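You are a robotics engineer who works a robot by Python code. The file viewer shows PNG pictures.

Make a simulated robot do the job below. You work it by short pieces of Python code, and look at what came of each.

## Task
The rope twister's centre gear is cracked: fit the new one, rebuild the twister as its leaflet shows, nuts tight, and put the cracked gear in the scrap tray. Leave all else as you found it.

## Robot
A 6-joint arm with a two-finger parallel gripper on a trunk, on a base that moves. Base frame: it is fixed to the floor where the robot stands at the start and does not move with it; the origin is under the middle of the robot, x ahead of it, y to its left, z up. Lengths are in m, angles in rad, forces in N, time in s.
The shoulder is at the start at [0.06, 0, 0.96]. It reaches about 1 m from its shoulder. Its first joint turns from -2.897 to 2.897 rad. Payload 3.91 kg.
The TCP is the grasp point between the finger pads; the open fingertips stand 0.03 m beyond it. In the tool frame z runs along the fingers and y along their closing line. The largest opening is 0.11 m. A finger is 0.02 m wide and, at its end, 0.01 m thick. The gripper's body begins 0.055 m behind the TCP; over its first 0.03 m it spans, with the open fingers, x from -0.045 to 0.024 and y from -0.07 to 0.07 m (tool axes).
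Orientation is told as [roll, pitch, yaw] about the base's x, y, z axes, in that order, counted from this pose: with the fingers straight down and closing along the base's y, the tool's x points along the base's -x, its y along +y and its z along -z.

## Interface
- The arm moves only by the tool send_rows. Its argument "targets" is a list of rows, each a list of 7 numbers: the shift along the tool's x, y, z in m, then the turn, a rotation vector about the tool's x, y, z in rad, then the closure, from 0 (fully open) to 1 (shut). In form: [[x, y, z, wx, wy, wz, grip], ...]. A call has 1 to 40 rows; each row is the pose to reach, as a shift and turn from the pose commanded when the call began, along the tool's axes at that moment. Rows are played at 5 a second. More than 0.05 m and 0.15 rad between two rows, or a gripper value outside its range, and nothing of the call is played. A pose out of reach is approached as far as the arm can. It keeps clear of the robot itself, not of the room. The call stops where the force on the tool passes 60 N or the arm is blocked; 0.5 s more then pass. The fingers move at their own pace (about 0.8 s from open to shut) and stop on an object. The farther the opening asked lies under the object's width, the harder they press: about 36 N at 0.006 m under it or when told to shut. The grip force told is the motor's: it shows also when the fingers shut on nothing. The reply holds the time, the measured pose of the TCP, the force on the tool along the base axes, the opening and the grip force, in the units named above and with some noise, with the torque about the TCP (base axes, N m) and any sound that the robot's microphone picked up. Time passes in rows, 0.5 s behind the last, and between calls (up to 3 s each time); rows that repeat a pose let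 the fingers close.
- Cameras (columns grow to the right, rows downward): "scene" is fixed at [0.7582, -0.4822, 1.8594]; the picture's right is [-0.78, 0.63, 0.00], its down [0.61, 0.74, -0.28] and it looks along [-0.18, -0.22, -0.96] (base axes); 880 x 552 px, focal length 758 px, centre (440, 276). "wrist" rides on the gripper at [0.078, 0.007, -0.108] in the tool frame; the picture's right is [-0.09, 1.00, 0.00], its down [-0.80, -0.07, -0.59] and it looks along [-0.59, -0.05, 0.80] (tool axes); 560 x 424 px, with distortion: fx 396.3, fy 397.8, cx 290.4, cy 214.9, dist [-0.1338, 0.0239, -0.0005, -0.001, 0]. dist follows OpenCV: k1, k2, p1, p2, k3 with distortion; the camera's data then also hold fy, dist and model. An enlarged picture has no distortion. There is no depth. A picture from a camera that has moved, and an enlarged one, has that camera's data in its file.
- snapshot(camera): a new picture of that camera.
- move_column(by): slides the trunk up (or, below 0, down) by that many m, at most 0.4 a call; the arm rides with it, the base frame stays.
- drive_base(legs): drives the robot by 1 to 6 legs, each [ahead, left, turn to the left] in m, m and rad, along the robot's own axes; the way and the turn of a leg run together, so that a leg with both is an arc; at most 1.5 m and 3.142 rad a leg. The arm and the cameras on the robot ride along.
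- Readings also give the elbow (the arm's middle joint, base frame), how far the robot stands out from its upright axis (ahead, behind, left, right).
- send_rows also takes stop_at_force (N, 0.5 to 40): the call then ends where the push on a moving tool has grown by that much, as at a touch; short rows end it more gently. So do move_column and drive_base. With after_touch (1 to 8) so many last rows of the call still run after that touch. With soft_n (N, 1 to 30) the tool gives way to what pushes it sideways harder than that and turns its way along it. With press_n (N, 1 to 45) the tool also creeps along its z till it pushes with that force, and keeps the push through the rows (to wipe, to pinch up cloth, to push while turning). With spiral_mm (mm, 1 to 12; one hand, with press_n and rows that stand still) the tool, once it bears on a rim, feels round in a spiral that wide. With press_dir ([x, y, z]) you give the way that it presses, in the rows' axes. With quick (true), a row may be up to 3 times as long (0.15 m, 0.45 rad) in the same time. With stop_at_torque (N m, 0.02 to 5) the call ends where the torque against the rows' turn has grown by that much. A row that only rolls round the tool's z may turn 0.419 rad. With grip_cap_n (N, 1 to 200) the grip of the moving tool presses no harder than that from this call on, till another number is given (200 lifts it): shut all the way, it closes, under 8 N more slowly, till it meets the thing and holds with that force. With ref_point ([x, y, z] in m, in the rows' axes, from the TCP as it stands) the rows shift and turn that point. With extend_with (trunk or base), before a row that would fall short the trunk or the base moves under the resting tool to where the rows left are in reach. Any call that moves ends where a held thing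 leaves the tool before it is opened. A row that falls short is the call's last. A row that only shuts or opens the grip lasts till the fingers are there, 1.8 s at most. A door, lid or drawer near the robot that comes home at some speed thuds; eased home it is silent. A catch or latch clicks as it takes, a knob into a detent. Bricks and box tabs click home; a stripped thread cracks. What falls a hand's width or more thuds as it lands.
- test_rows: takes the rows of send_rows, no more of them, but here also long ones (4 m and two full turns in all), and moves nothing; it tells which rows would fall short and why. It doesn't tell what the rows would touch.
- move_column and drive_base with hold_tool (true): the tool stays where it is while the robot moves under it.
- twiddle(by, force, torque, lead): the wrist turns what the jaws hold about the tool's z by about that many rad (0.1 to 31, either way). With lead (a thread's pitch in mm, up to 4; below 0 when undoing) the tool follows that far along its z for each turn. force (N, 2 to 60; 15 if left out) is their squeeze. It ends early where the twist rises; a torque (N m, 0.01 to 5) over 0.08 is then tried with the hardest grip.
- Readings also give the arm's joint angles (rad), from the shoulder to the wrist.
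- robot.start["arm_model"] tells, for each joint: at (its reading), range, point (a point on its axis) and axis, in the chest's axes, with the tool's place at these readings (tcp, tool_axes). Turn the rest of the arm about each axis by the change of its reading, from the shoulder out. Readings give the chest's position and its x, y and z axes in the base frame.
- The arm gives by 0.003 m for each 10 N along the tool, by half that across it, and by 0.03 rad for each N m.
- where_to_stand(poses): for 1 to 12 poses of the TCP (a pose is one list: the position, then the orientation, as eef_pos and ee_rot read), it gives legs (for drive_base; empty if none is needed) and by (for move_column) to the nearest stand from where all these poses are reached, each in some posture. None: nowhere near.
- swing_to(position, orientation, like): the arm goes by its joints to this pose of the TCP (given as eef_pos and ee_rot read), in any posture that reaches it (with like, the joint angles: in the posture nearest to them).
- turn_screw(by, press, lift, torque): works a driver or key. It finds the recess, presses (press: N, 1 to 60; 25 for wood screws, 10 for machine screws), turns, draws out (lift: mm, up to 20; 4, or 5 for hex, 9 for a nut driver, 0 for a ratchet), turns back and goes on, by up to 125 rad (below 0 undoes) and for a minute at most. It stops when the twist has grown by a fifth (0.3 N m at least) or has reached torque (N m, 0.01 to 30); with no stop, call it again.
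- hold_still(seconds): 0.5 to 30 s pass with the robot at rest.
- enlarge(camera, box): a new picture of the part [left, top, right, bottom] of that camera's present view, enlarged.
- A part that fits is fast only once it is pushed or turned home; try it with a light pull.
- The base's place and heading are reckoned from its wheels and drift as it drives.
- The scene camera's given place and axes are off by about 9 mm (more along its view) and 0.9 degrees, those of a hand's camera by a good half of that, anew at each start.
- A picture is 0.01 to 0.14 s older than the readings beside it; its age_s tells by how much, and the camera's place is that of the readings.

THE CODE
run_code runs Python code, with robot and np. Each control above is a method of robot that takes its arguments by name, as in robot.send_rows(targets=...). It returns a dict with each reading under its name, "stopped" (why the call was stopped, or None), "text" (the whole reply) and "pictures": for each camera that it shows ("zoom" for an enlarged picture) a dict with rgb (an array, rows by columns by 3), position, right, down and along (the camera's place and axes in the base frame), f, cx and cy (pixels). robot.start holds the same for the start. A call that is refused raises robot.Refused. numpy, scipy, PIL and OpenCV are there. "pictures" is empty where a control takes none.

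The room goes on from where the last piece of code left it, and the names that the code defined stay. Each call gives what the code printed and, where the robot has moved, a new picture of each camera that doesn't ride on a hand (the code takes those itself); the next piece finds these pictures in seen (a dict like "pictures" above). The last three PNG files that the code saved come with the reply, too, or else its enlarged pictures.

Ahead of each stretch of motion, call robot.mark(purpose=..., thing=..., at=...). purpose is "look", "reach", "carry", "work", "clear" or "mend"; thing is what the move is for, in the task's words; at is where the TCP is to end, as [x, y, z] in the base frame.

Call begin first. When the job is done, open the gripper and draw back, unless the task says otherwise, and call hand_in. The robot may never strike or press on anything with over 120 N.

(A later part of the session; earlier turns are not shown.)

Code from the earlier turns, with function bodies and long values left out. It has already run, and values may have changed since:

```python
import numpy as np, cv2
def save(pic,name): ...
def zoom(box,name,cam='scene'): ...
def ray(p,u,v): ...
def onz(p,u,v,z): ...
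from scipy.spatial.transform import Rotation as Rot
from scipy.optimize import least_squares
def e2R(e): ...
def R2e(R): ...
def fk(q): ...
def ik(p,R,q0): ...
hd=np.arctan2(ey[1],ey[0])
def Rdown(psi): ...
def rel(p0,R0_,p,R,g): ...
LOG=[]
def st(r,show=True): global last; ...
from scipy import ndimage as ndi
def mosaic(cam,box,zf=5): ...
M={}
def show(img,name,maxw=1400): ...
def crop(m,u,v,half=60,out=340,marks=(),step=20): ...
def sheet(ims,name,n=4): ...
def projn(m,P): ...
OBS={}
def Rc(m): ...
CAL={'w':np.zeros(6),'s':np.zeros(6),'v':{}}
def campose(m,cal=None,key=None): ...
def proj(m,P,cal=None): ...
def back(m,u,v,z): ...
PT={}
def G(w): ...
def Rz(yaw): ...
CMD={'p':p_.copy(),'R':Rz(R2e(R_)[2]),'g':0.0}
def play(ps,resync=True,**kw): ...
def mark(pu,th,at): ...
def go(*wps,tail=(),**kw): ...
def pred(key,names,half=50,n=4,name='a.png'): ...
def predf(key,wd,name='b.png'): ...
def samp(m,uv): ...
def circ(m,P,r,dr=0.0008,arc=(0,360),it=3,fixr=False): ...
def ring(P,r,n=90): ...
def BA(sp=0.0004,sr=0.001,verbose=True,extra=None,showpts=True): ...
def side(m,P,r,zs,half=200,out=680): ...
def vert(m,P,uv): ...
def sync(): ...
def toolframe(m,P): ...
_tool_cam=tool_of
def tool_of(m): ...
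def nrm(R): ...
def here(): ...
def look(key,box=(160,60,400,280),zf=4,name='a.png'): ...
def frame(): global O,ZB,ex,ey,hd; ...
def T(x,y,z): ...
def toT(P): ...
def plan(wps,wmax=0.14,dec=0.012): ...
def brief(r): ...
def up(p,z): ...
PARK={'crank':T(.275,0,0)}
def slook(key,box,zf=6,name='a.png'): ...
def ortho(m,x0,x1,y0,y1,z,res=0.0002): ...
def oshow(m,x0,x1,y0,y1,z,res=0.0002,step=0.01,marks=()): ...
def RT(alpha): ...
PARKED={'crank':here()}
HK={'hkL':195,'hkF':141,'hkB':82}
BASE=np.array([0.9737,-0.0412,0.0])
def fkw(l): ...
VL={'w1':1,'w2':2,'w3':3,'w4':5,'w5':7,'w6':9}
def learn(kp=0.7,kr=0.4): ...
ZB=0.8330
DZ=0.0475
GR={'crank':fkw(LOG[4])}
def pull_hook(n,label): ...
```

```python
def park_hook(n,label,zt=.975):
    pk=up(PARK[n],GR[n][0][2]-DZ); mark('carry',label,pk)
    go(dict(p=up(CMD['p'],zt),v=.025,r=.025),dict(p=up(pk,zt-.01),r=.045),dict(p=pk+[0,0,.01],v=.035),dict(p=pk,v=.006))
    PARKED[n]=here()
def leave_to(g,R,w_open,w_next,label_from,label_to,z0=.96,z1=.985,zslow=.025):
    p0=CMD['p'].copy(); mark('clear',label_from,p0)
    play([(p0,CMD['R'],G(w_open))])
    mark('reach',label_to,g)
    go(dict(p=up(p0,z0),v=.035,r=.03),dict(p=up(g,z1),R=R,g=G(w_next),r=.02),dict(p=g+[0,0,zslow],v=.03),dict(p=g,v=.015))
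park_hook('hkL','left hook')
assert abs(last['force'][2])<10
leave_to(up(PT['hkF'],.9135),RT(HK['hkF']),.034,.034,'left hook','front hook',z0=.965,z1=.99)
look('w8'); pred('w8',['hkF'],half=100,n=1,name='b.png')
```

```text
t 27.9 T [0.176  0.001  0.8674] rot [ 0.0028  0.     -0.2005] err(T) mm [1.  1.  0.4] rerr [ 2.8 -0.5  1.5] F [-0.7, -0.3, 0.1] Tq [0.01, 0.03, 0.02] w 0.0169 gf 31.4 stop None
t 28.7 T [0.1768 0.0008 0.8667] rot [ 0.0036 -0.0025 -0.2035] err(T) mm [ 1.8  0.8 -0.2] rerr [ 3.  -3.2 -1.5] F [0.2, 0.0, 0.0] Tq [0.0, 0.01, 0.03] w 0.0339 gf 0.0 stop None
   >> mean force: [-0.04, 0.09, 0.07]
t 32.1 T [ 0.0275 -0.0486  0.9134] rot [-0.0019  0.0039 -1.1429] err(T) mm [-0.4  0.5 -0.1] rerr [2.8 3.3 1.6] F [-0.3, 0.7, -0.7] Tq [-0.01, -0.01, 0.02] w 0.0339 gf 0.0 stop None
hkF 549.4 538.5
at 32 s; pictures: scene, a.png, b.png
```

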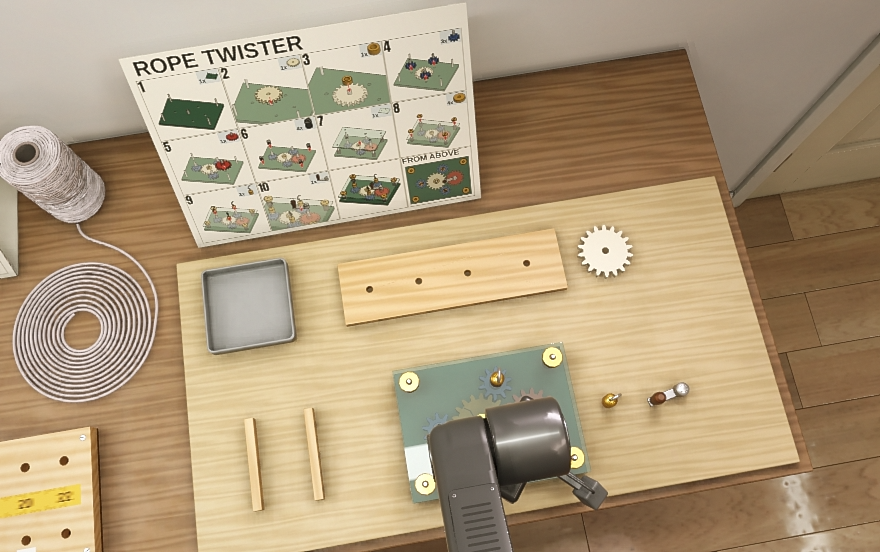

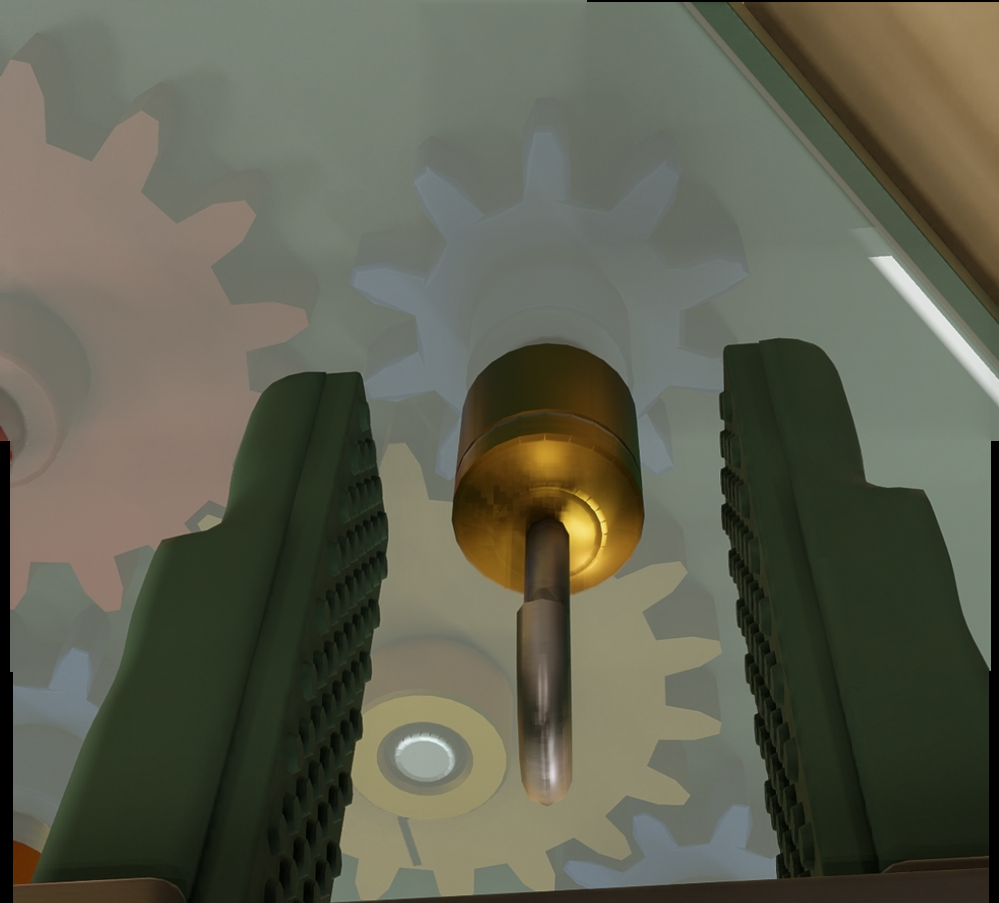

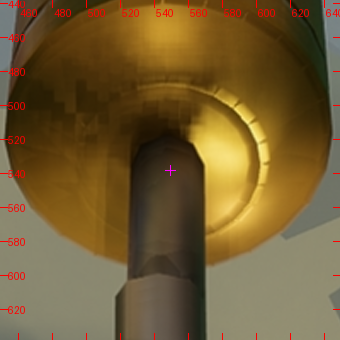

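```python
OBS['w8']={'hkF':(548,534.5),'pin':(425.5,758.5)}
def take_hook(n,label,zt=.975):
    g=up(PT[n],.9135); R=RT(HK[n])
    mark('reach',label,g)
    play([(g,R,G(.008))]); GR[n]=here()
    assert .015<last['width']<.02
    pk=up(PARK[n],GR[n][0][2]-DZ); mark('carry',label,pk)
    go(dict(p=g+[0,0,.008],v=.005),dict(p=up(g,zt),v=.025,r=.025),dict(p=up(pk,zt-.01),r=.045),dict(p=pk+[0,0,.01],v=.035),dict(p=pk,v=.006))
    PARKED[n]=here()
learn(.5,.3)
take_hook('hkF','front hook')
assert abs(last['force'][2])<10 and last['width']>.015
leave_to(up(PT['hkB'],.9135),RT(HK['hkB']),.034,.034,'front hook','back hook',z0=.965,z1=.99)
look('w9'); pred('w9',['hkB'],half=100,n=1,name='b.png')
```

```text
t 32.9 T [ 0.029  -0.049   0.9136] rot [ 0.0026 -0.0001 -1.1415] err(T) mm [1.2 0.1 0.1] rerr [ 0.9 -2.4  2.9] F [0.7, 0.4, -0.1] Tq [0.01, 0.0, -0.01] w 0.0169 gf 32.3 stop None
t 36.0 T [ 0.1863 -0.0688  0.8666] rot [ 0.0013  0.     -1.1395] err(T) mm [1.3 1.2 0.5] rerr [ 0.6 -1.1  5. ] F [0.3, -0.3, -0.3] Tq [0.01, -0.03, 0.0] w 0.0169 gf 32.2 stop None
   >> heard: pop
t 36.7 T [ 0.1859 -0.0683  0.8671] rot [ 0.0022  0.0004 -1.1405] err(T) mm [0.9 1.7 1. ] rerr [ 1.3 -1.8  4. ] F [-0.2, 0.9, 0.9] Tq [-0.01, 0.0, 0.03] w 0.0342 gf 0.1 stop None
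   >> mean force: [-0.23, -0.14, -0.3]
t 40.3 T [0.0295 0.0491 0.9123] rot [ 0.0016  0.0016 -2.1713] err(T) mm [ 1.4  0.8 -1.2] rerr [ 0.4 -2.3  2.9] F [0.3, -0.6, -0.8] Tq [0.0, 0.02, -0.01] w 0.0342 gf 0.3 stop None
hkB 560.6 540.7
at 40 s; pictures: scene, a.png, b.png
```

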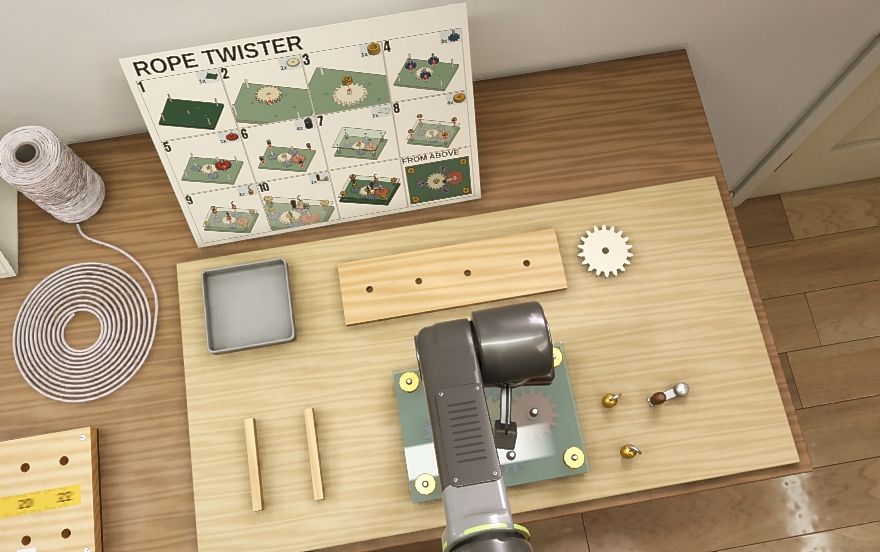

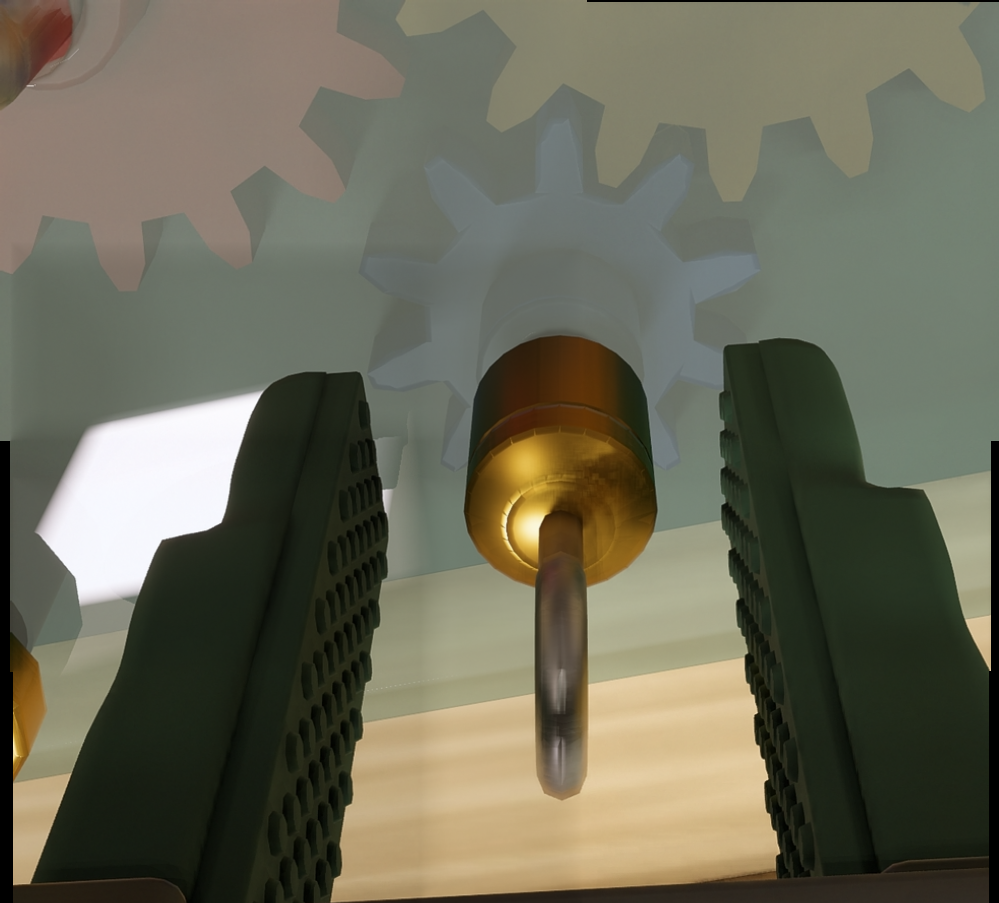

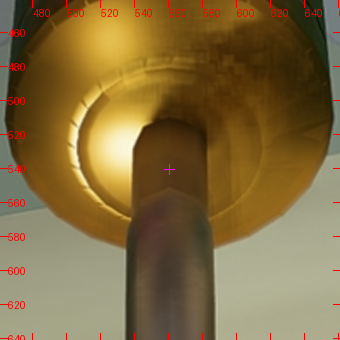

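```python
OBS['w9']={'hkB':(561,526.5)}
BA(sp=.0004,sr=.001,showpts=False); frame()
for n in ('hkB','hkF','hkL','hub','pin','stBR','stFR','stBL','stFL','cvFR','bsFR'): print(n,toT(PT[n]))
print(toolframe(M['w9'],PT['hkB'])*1e3)
# nut FR corners in two views: top-face and bottom-edge heights
zc=PT['cvFR'][2]
sheet([side(M['w1'],PT['stFR'],.013,[zc+.001,zc+.011],130),side(M['w2'],PT['stFR'],.013,[zc+.001,zc+.011],180)],'a.png',2)
```

```text
cost 28.765848693951817 85 fw [0.0096 0.0007]
w [ 0.0007 -0.0001 -0.0028  0.0063  0.0039 -0.0048] [0.0004 0.0003 0.0005 0.0016 0.0018 0.0015]
s [ 0.0271 -0.0072  0.0119 -0.0042 -0.002   0.0501] [0.003  0.003  0.0021 0.003  0.003  0.0017]
w1 [ 0.24 -0.12  0.05  0.05 -0.08  0.18]
w2 [ 0.    0.11 -0.42  0.13  0.05  0.01]
w3 [-0.01  0.24 -0.07  0.14 -0.09  0.32]
w6 [-0.01  0.21 -0.05  0.02  0.   -0.  ]
w8 [ 0.07  0.07  0.1  -0.15  0.19 -0.36]
w9 [-0.3  -0.5   0.36 -0.03  0.02 -0.01]
hkB [0.0282 0.0484 0.9013]
hkF [ 0.028  -0.049   0.9012]
hkL [-0.0562 -0.0006  0.9014]
hub [ 0.068  -0.0004  0.9014]
pin [0.     0.     0.8695]
stBR [0.1051 0.0648 0.8959]
stFR [ 0.1051 -0.0653  0.8959]
stBL [-0.085   0.0648  0.8959]
stFL [-0.0852 -0.0652  0.8959]
cvFR [ 0.125  -0.0851  0.8777]
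bsFR [ 0.1251 -0.0852  0.8473]
[ 1.165   1.4228 11.0951]
at 40 s; pictures: a.png
```

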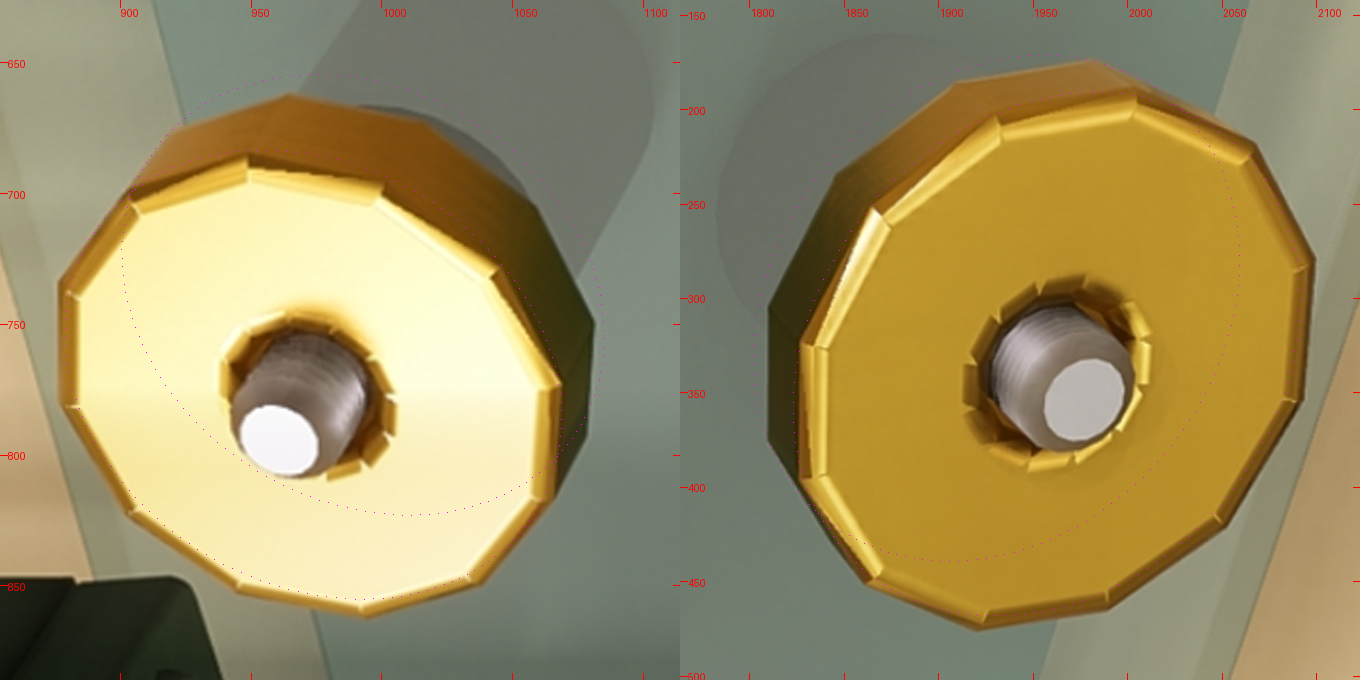

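```python
top1=[(949,686),(1001,695),(1045,728),(1068,772),(1067,818),(1038,851),(994,862),(944,853),(903,823),(877,781),(876,734),(902,698)]
bot1=[(965,662),(1018,672),(1060,705),(1081,748)]
top2=[(1931,203),(2003,190),(2066,215),(2099,277),(2094,354),(2053,420),(1991,464),(1922,475),(1861,449),(1826,395),(1826,323),(1865,250)]
bot2=[(1981,173),(1908,186),(1845,234),(1810,303),(1810,374)]
def f(x):
    r=[]
    for k,uv,z in (('w1',top1,x[3]),('w1',bot1,x[4]),('w2',top2,x[3]),('w2',bot2,x[4])):
        for u,v in uv:
            P=back(M[k],u,v,z); r.append(np.hypot(*(P[:2]-x[:2]))-x[2])
    return np.array(r)*1e3
s=least_squares(f,[*PT['stFR'][:2],.013,.89,.881],x_scale=1e-3); print(s.x,toT(np.r_[s.x[:2],0]),np.abs(s.fun).max())
def nut_phase(m,P,z,r=.0128):
    a=np.radians(np.arange(0,360,1.)); D=np.stack([np.cos(a),np.sin(a),0*a],1); rr=r+np.linspace(-.0012,.0012,61)
    I=samp(m,proj(m,up(P,z)+D[:,None]*rr[None,:,None])); sat=(I[...,0]-I[...,2])
    g=-ndi.gaussian_filter1d(sat,1.2,axis=1,order=1); re=rr[g.argmax(1)]; re=re-ndi.median_filter(re,31,mode='wrap'); re=np.clip(re,-.0004,.0004)
    c=(re*np.exp(1j*12*a)).mean(); return (np.degrees(np.angle(c))/12-(np.degrees(hd)-90))%30,abs(c)*1e3   # table angle of a corner
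for n in ('stBL','stBR','stFL','stFR'): print(n,nut_phase(M['s2'],PT[n],.889))
show(np.hstack([oshow(M['s2'],*(toT(PT[n])[0]+np.array([-.016,.016])),*(toT(PT[n])[1]+np.array([-.016,.016])),.889,res=.0001,step=.005) for n in ('stBL','stBR','stFL','stFR')]),'a.png')
```

```text
[ 0.6204 -0.4348  0.0135  0.8901  0.8821] [ 0.1051 -0.0653  0.    ] 0.2923751145797581
stBL (np.float64(0.5284144667253372), np.float64(0.08852005328248677))
stBR (np.float64(29.948038351067765), np.float64(0.07797474300194902))
stFL (np.float64(0.4814095363665274), np.float64(0.0963930732347501))
stFR (np.float64(1.2393090745786708), np.float64(0.09149739733932376))
at 40 s; pictures: a.png
```

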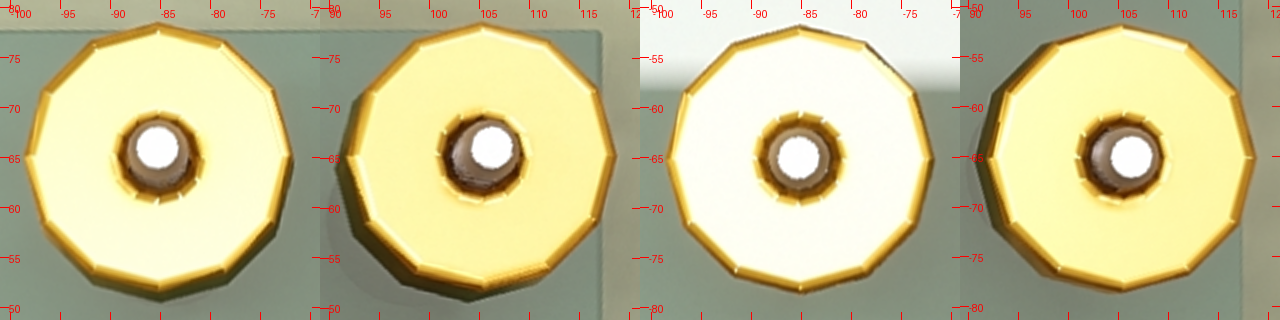

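```python
learn(.8,.5)
take_hook('hkB','back hook')
assert abs(last['force'][2])<10 and last['width']>.015
learn(.5,.3)
ZN=.9105
leave_to(up(PT['stBR'],ZN),RT(75),.034,.04,'back hook','back right nut',z0=.955,z1=.965,zslow=.02)
look('w10'); pred('w10',['stBR'],half=50,n=1,name='b.png')
```

```text
t 41.0 T [0.0298 0.048  0.9135] rot [ 0.0014  0.0035 -2.1713] err(T) mm [ 1.6 -0.4 -0. ] rerr [ 2.1 -3.1  2.5] F [0.1, -0.4, 1.2] Tq [0.05, 0.0, 0.0] w 0.0171 gf 32.4 stop None
t 43.9 T [0.1846 0.0704 0.8673] rot [ 0.0022  0.0013 -2.1703] err(T) mm [-0.7  0.2  1.3] rerr [-0.1 -2.6  3.4] F [1.0, 0.1, 1.1] Tq [0.0, 0.02, -0.03] w 0.0171 gf 32.8 stop None
   >> heard: pop
t 44.7 T [0.186  0.0705 0.8666] rot [ 0.0023  0.0014 -2.1703] err(T) mm [ 1.1  0.3 -0. ] rerr [-0.1 -1.9  2.4] F [-0.1, 0.5, 0.1] Tq [0.01, 0.02, -0.01] w 0.0337 gf 0.0 stop None
   >> mean force: [0.11, 0.07, 0.54]
t 47.1 T [0.1043 0.0651 0.9112] rot [-0.0017  0.0002 -2.2967] err(T) mm [-0.8  0.3  0.7] rerr [ 1.3  1.1 -0.7] F [-0.7, -0.1, -0.5] Tq [-0.01, 0.01, 0.03] w 0.04 gf 0.0 stop None
stBR 539.0 521.4
at 47 s; pictures: scene, a.png, b.png
```

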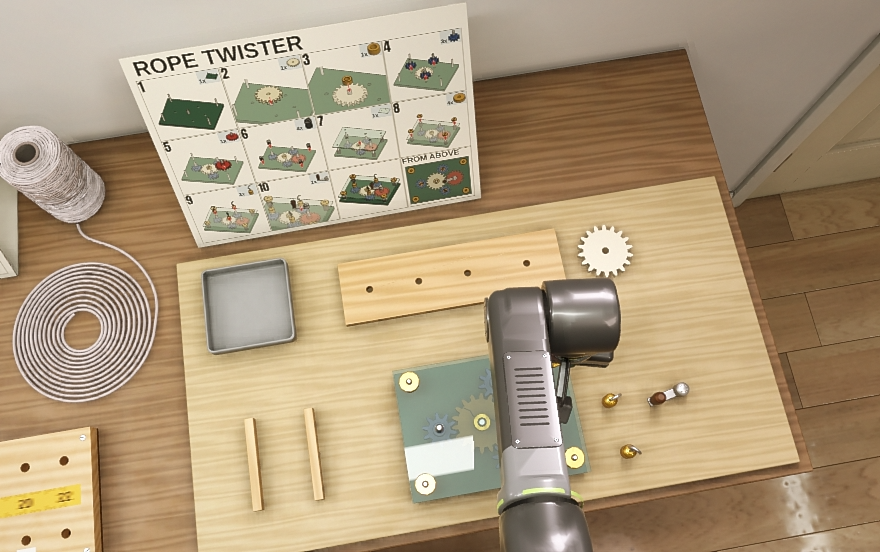

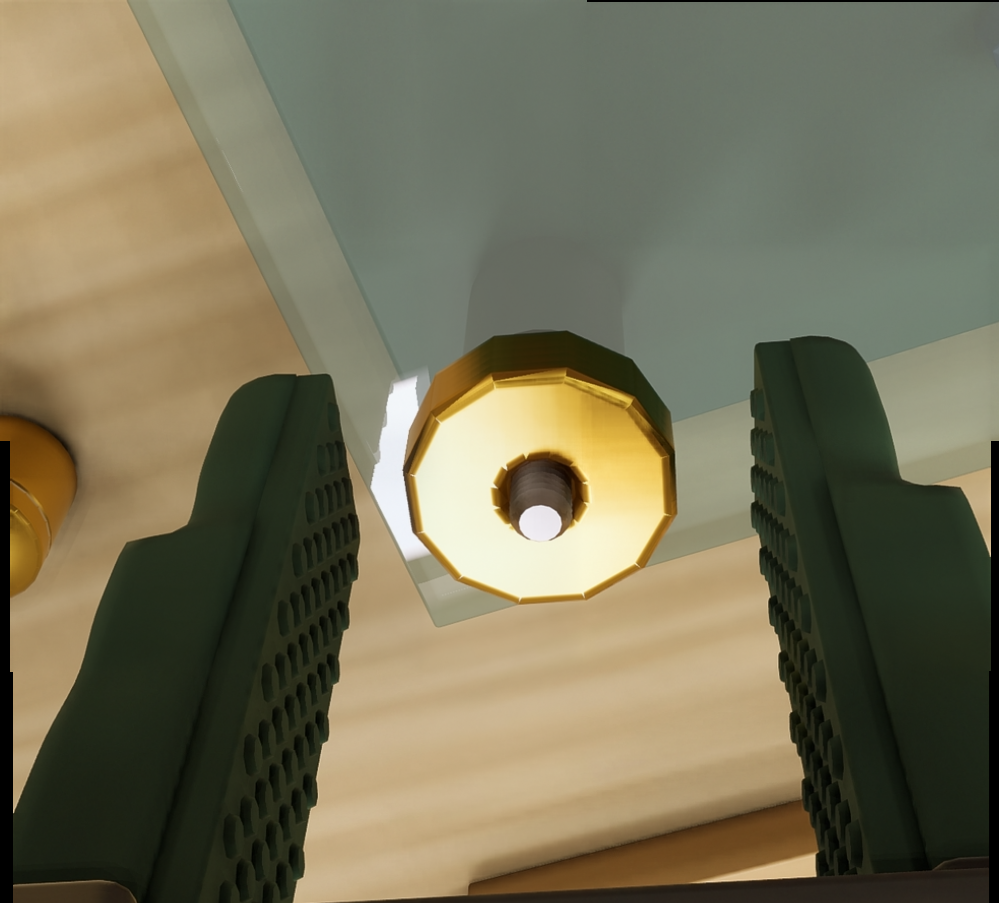

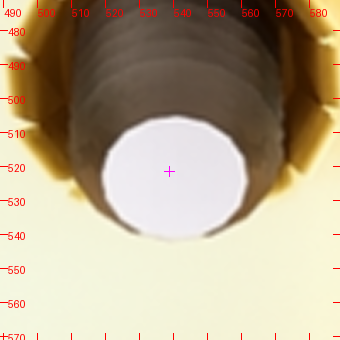

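```python
OBS['w10']={'stBR':(540.5,523.3),'cvBR':(438,627)}
mark('work','back right nut',up(PT['stBR'],ZN+.001))
r=st(robot.twiddle(by=-6.28,force=20,torque=1.0,lead=-1.0),False); brief(r); print(r['joint angles'])
look('w11')
```

```text
t 80.3 T [0.1063 0.065  0.9127] rot [-0.0002  0.0025 -2.3025] err(T) mm [1.3 0.2 2.2] rerr [ 1.9 -1.5 -6.6] F [-0.1, 0.1, 1.3] Tq [0.01, -0.01, -0.01] w 0.0409 gf 0.0 stop None
   >> mean force: [-0.01, 0.0, -0.26]
   >> fingers rolled: -6.283
   >> strokes: 4
[0.18, 0.806, 0.0, 1.131, 0.0, 1.206, 0.134]
at 80 s; pictures: scene, a.png
```

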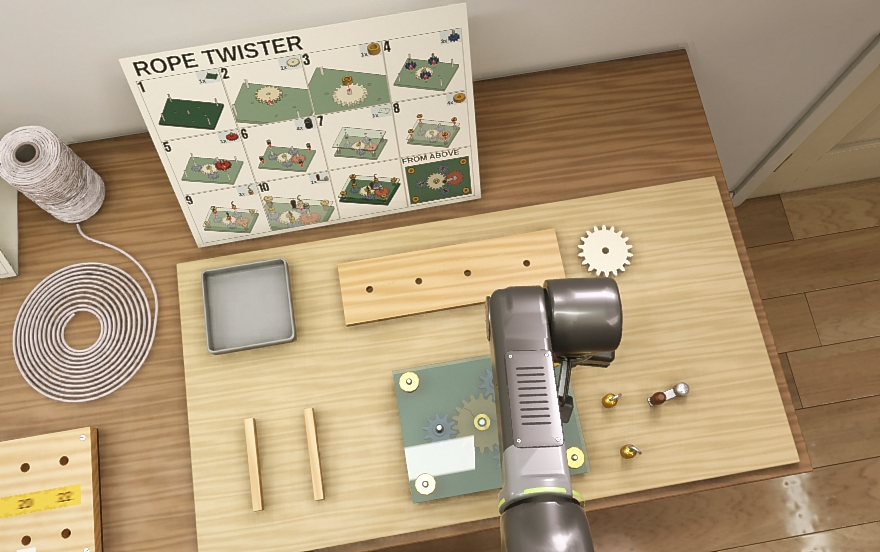

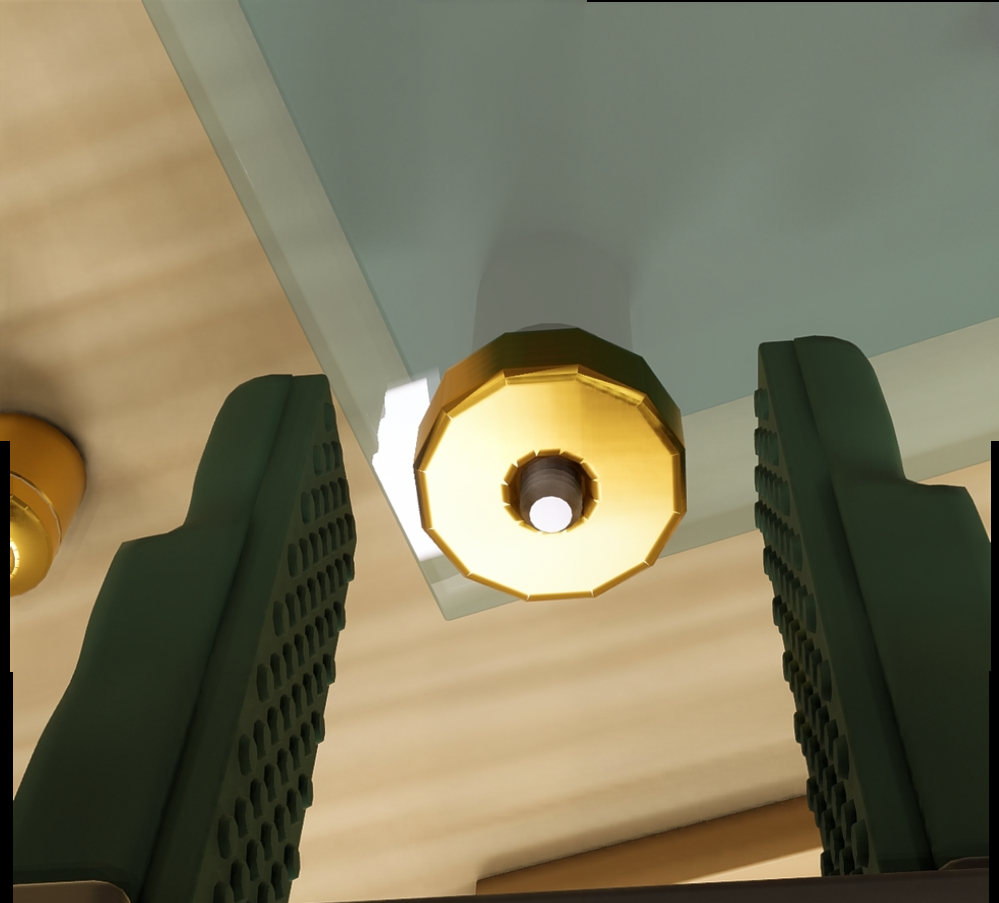

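```python
def stud_px(m,P):
    Q,r,e=circ(m,P,.0019,dr=.0012); return Q,r,e
def nut_z(m,Ps,z0,R=.0132):
    # height of the nut's top face from its far outline, given the stud's axis
    c,_=campose(m); away=np.degrees(np.arctan2(*(Ps-c)[[1,0]]))
    Q,r,e=circ(m,up(Ps,z0),R,dr=.0015,arc=(away-95,away+95),fixr=True)
    d=Q-c; t=((Ps-c)[:2]@d[:2])/(d[:2]@d[:2]); return (c+t*d)[2],e
for k in ('w10','w11'):
    Q,r,e=stud_px(M[k],PT['stBR']); print(k,toT(Q),r,e,nut_z(M[k],Q,.8905),toolframe(M[k],Q)*1e3)
```

```text
w10 [0.105  0.065  0.8959] 0.0019928916434138453 0.013634057296067712 (np.float64(0.8884801887508676), 0.18622055162934795) [-0.1077 -0.7416 15.3438]
w11 [0.1061 0.0651 0.8959] 0.0019937524104143016 0.014445057910188025 (np.float64(0.8897216533370802), 0.15641742622573668) [-0.1069  0.2363 16.8096]
at 80 s; pictures: none, as the robot has not moved
```

```python
PITCH=0.0011
def roll_rows(a0,a1,z0,z1,g,step=0.41):
    d=a1-a0; n=max(2,int(np.ceil(abs(d)/step+1)))
    w=np.ones(n); w[0]=w[-1]=.5; s=np.cumsum(w)/w.sum()
    return [[0,0,z0+(z1-z0)*x,0,0,a0+d*x,g] for x in s]
def raw(rows,quiet=False,**kw):
    r=st(robot.send_rows(targets=[[float(x) for x in row] for row in rows],**kw),False)
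    e=np.array(rows[-1],float); CMD['p']=CMD['p']+CMD['R']@e[:3]; CMD['R']=CMD['R']@Rot.from_rotvec(e[3:6]).as_matrix(); CMD['g']=float(e[6])
    if not quiet: brief(r)
    if r['stopped'] or 'press_n' in kw or 'stop_at_torque' in kw and r['stopped']: sync()
    return r
GO_,GC_=G(.034),G(.0215)
JM=2.8
def undo_stroke(first=False,pull=.0013,back_to=JM,amount=None):
    j=last['joint angles'][6]; rows=[]; a=0; z=0
    if not first:
        rows.append([0,0,0,0,0,0,GO_]); a=back_to-j; z=pull
        rows+=roll_rows(0,a,0,z,GO_)
    rows.append([0,0,z,0,0,a,GC_])
    a1=(-JM-j) if amount is None else a-amount
    z1=z-PITCH*(a-a1)/(2*np.pi)-pull
    rows+=roll_rows(a,a1,z,z1,GC_)
    r=raw(rows); return a-a1
sync(); turned=6.283
mark('work','back right nut',up(PT['stBR'],ZN+.003))
turned+=undo_stroke(first=True)
turned+=undo_stroke()
print(turned/6.283,last['joint angles'])
m=look('w12'); Q,r,e=stud_px(m,PT['stBR']); print(toT(Q),r,e,nut_z(m,Q,.892),toolframe(m,Q)*1e3)
```

```text
t 83.2 T [0.1054 0.0648 0.9135] rot [ 0.0019 -0.0001  0.6374] err(T) mm [-0.9 -0.2 -1. ] rerr [-0.4  2.6  5.9] F [0.9, -0.3, -2.2] Tq [-0.03, 0.06, -0.03] w 0.0258 gf 24.2 stop None
t 91.7 T [0.1058 0.0643 0.9139] rot [ 0.0003 -0.0067  0.6368] err(T) mm [-0.5 -0.8 -1.6] rerr [ 2.2 -3.7  8.3] F [1.4, 2.2, -2.5] Tq [0.12, -0.09, 0.0] w 0.0259 gf 24.3 stop None
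2.3582683431481777 [0.18, 0.805, 0.0, 1.129, 0.002, 1.213, -2.806]
[0.1051 0.064  0.8959] 0.0024739699410743217 0.11496859922673064 (np.float64(0.8915886199333032), 0.10587810402466143) [-0.376  -0.4751 17.9758]
at 92 s; pictures: scene, a.png
```

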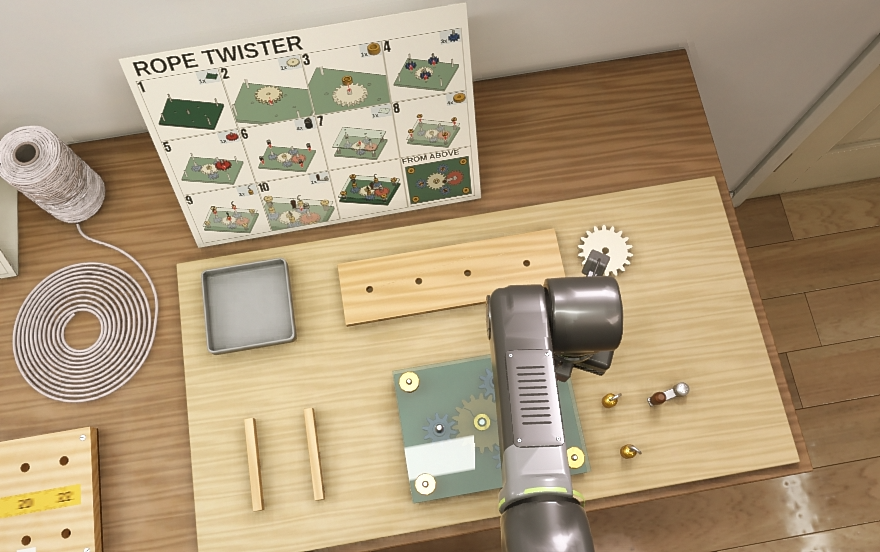

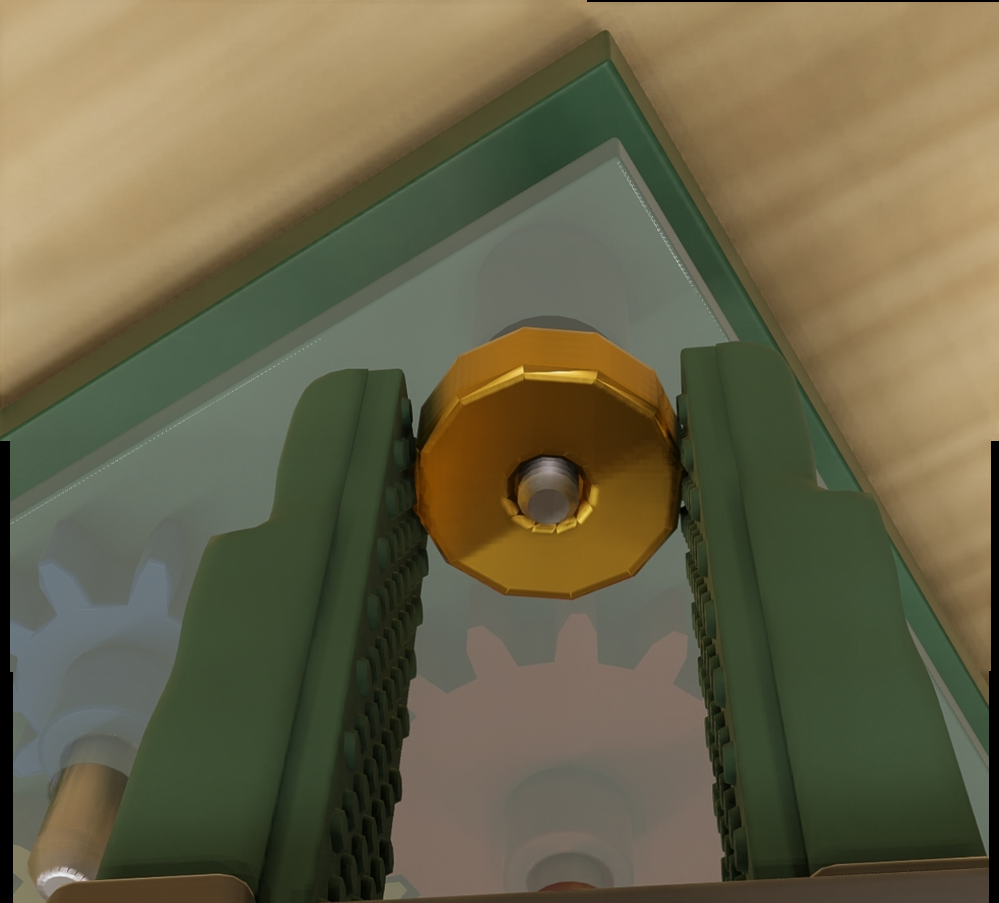

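```python
def undo_stroke(first=False,pull=.002,prev=.002,back_to=JM,amount=None):
    j=last['joint angles'][6]; rows=[]; a=0; z=0
    if not first:
        rows.append([0,0,0,0,0,0,GO_]); a=back_to-j; z=prev
        rows+=roll_rows(0,a,0,z,GO_)
    rows.append([0,0,z,0,0,a,GC_])
    a1=(-JM-j) if amount is None else a-amount
    z1=z-PITCH*(a-a1)/(2*np.pi)-pull
    rows+=roll_rows(a,a1,z,z1,GC_)
    r=raw(rows); return a-a1
turned+=undo_stroke(prev=.0013)
for i in range(2):
    if last['force'][2]>-1.5: break
    turned+=undo_stroke()
print(turned/6.283,last['joint angles'])
m=look('w13')
```

```text
t 99.5 T [0.1055 0.0644 0.9156] rot [-0.0011 -0.002   0.624 ] err(T) mm [-0.8 -0.6 -1.6] rerr [-1.7 -0.7  1.5] F [4.3, 0.9, -2.2] Tq [0.03, -0.04, -0.04] w 0.0258 gf 24.1 stop None
t 107.9 T [0.1059 0.0643 0.9183] rot [-0.0003 -0.0049  0.6337] err(T) mm [-0.5 -0.7  0.2] rerr [ 0.7 -2.6  4.2] F [0.9, -0.7, 0.0] Tq [0.0, -0.01, 0.0] w 0.0258 gf 23.0 stop None
4.140856278847685 [0.18, 0.799, 0.0, 1.126, 0.002, 1.22, -2.803]
at 108 s; pictures: scene, a.png
```

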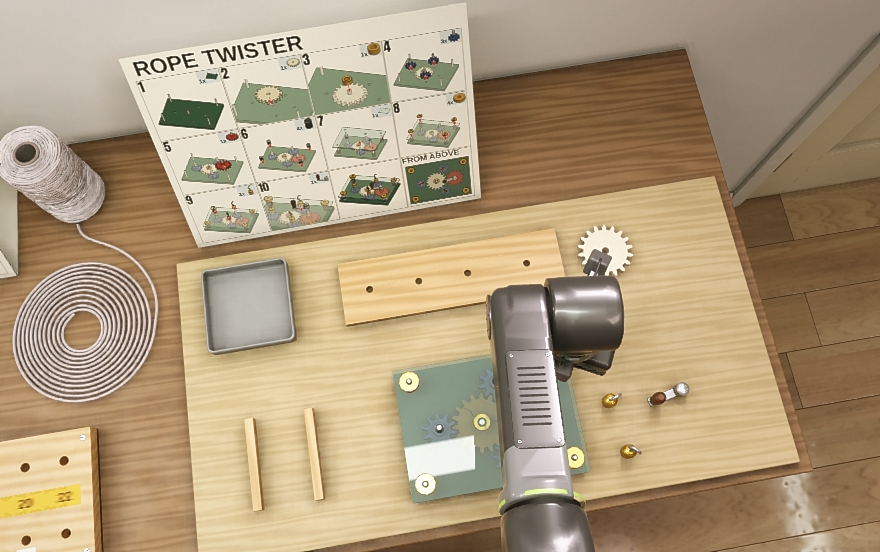

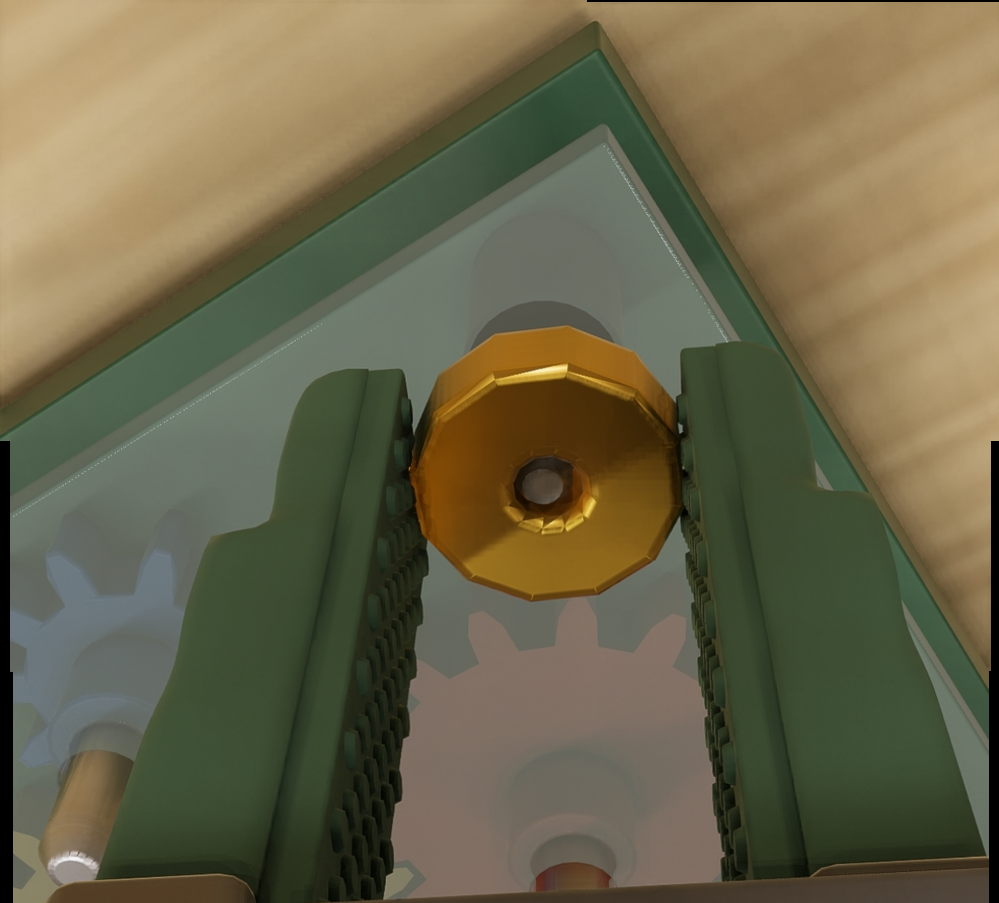

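```python
for nm,(u,v) in {'rackFL':(387,339),'rackFR':(869,258)}.items(): print(nm,toT(back(M['s1'],u*3204/1400,v*3204/1400,ZB+.015)))
PARK.update(stBR=T(.095,.123,0),stFR=T(.035,.123,0),stFL=T(-.025,.123,0),stBL=T(-.085,.123,0))
learn(.7,.3)
p0=CMD['p'].copy(); Rn=Rz(R2e(CMD['R'])[2])
pk=up(PARK['stBR'],.869); mark('carry','back right nut',up(pk,.866))
r=go(dict(p=p0+[0,0,.016],v=.005),stop_at_force=6)
assert not r['stopped']
go(dict(p=up(p0,.95),v=.02,r=.015),dict(p=up(pk,.945),R=Rn,r=.025),dict(p=pk,v=.03))
go(dict(p=up(pk,.8615),v=.0015),stop_at_force=2.5)
m=look('w14')
```

```text
rackFL [-0.1584  0.1631  0.8506]
rackFR [0.1527 0.1633 0.8506]
t 109.1 T [0.106  0.0648 0.9341] rot [ 0.0002 -0.0068  0.6309] err(T) mm [-0.   0.3 -0.2] rerr [ 2.  -3.   0.1] F [0.9, 0.7, -0.6] Tq [0.0, 0.04, -0.02] w 0.0258 gf 23.0 stop None
t 111.0 T [0.0934 0.1243 0.8691] rot [-0.001   0.002   0.6295] err(T) mm [-1.6  1.3  0.1] rerr [-2.   1.1 -1.3] F [0.2, 0.4, -0.2] Tq [0.04, 0.01, 0.02] w 0.0258 gf 24.0 stop None
t 112.4 T [0.0929 0.1235 0.8647] rot [-0.002  -0.0005  0.6308] err(T) mm [-2.1  0.5  3.2] rerr [-1.3 -1.6  0. ] F [-0.3, -0.6, 0.8] Tq [-0.02, 0.02, 0.02] w 0.0258 gf 23.3 stop stopped in row 5: the force on the tool changed by as much as was asked; the commanded pose now lies on the row's line, as far along as the tool got
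   >> stopped in row 5: the force on the tool changed by as much as was asked; the commanded pose now lies on the row's line, as far along as the tool got
at 112 s; pictures: scene, a.png
```

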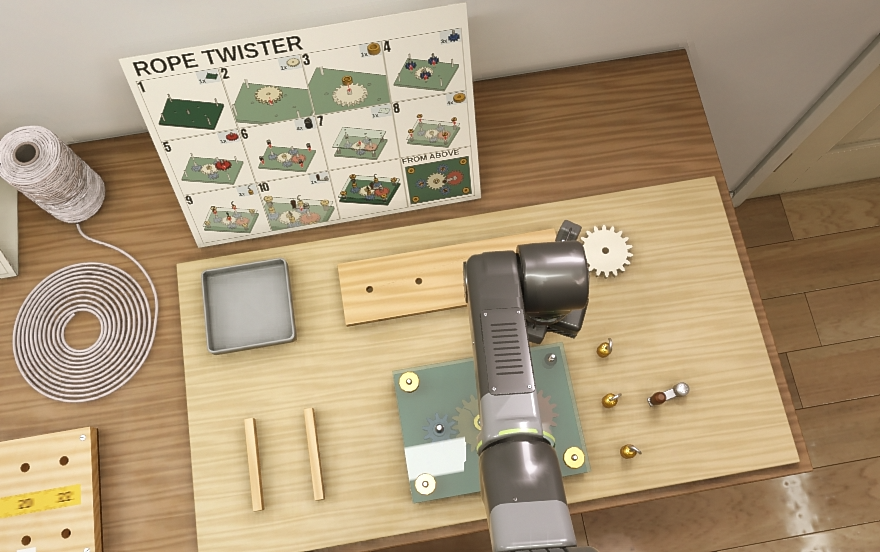

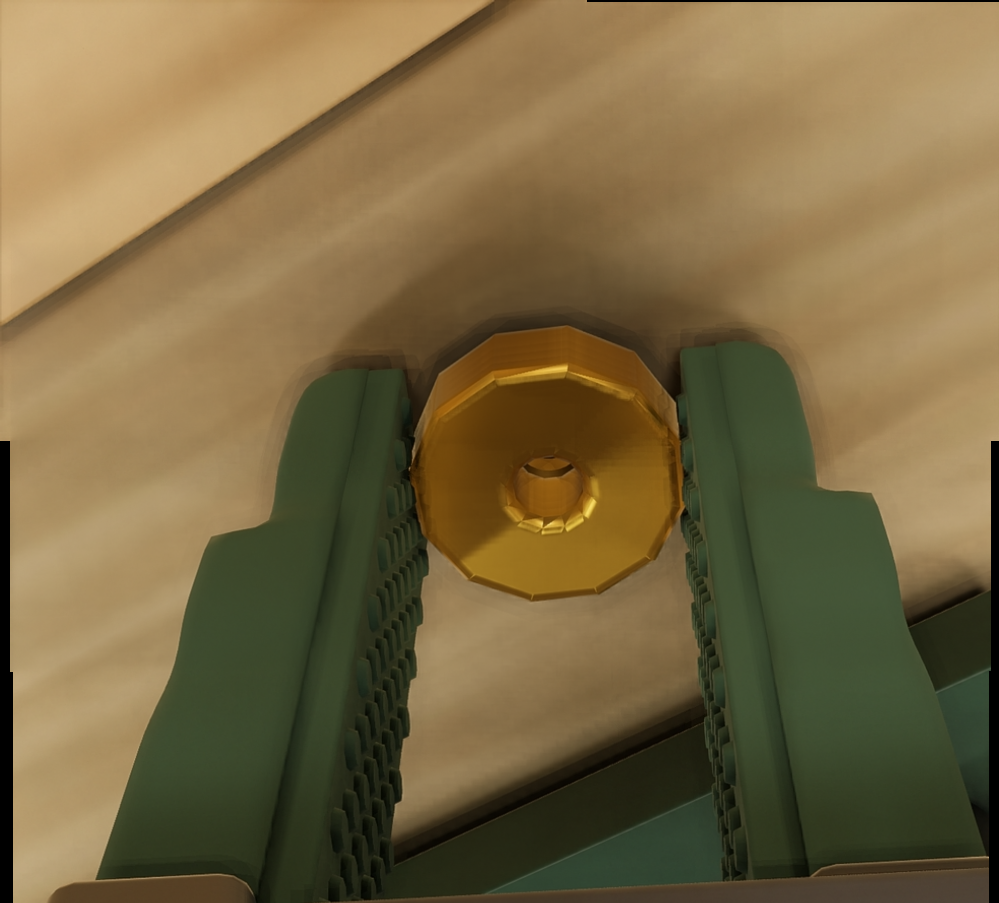

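```python
def unwrap_rows(rows):
    prev=np.zeros(3)
    for row in rows:
        rv=np.array(row[3:6]); n=np.linalg.norm(rv)
        if n>1e-6:
            c=[rv,rv*(1-2*np.pi/n)]; rv=min(c,key=lambda x:np.linalg.norm(x-prev))
        row[3:6]=list(rv); prev=rv
    return rows
def play(ps,**kw):
    rows=unwrap_rows([rel(CMD['p'],CMD['R'],p,R,g) for p,R,g in ps]); p0=CMD['p'].copy()
    r=st(robot.send_rows(targets=[[float(x) for x in row] for row in rows],**kw),False)
    CMD.update(p=ps[-1][0].copy(),R=ps[-1][1],g=ps[-1][2]); brief(r)
    if 'soft_n' in kw or 'press_n' in kw: CMD['p']=here()[0]
    elif r['stopped']:
        d=CMD['p']-p0; d/=max(np.linalg.norm(d),1e-9); CMD['p']=p0+d*((here()[0]-p0)@d)
    return r
def go(*wps,tail=(),**kw):
    ps=plan(wps,0.41 if kw.get('quick') else 0.14); return play(ps+[(ps[-1][0],ps[-1][1],g) for g in tail],**kw)
def alpha_now():
    # unwrapped table angle of the hand, from the wrist joint
    j=last['joint angles']; a=75-np.degrees(j[6]-j[0]+0.046); b=np.degrees(R2e(CMD['R'])[2]-hd)+90
    return b+360*np.round((a-b)/360)
def j1_for(p):
    C=nrm(np.array(last['chest axes']).T); d=C.T@(p-(BASE+C[:,2]*.96))-[.0596,0,0]; return -np.arctan2(d[1],d[0])
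def alpha_for(p,j7): return 75-np.degrees(j7-j1_for(p)+0.046)
def wind_to(g,al,w_open,w_next,label_from,label_to,z0=.945,z1=.955):
    p0=CMD['p'].copy(); a0=alpha_now(); mark('clear',label_from,p0)
    play([(p0,CMD['R'],G(w_open))])
    mark('reach',label_to,g); A=up(p0,z0); B=up(g,z1)
    wps=[dict(p=A,v=.035,r=.015)]+[dict(p=A+(B-A)*s+[0,0,.008],R=RT(a0+(al-a0)*s*.98),g=G(w_next)) for s in (.33,.66)]+[dict(p=B,R=RT(a0+(al-a0)*.95),r=.015),dict(p=g+[0,0,.018],R=RT(al),v=.03),dict(p=g,v=.012)]
    go(*wps,quick=True)
def flat_alpha(p,j7max=2.83):
    a=alpha_for(p,j7max); return 15+30*np.ceil((a-15)/30)
PARKED['stBR']=here()
g=up(PT['stFR'],ZN); al=flat_alpha(g); print(alpha_now(),al,j1_for(g))
wind_to(g,al,.036,.038,'back right nut','front right nut')
print(last['joint angles'])
m=look('w15'); Q,r,e=stud_px(m,PT['stFR']); print(toT(Q),r,e,toolframe(m,Q)*1e3)
```

```text
242.69002348640097 -45.0 0.3532779428028398
t 113.2 T [0.0942 0.1235 0.8654] rot [-0.002  -0.0005  0.6288] err(T) mm [1.3 0.1 0.6] rerr [ 0.  0. -2.] F [-0.3, -0.1, -0.8] Tq [0.03, 0.03, 0.04] w 0.0358 gf 0.0 stop None
   >> mean force: [0.04, -0.17, -0.2]
t 117.3 T [ 0.1065 -0.0664  0.9111] rot [ 0.0023 -0.0033  1.8914] err(T) mm [ 1.4 -1.1  0.6] rerr [ 2.4  3.2 -1.5] F [-0.8, 0.2, -0.8] Tq [0.02, 0.0, 0.01] w 0.0376 gf 0.1 stop None
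[0.216, 0.565, 0.0, 1.567, -0.005, 1.009, 2.19]
[ 0.1055 -0.0655  0.8959] 0.0020211878380371018 0.03953742522393854 [ 1.3851 -0.088  15.2381]
at 117 s; pictures: scene, a.png
```

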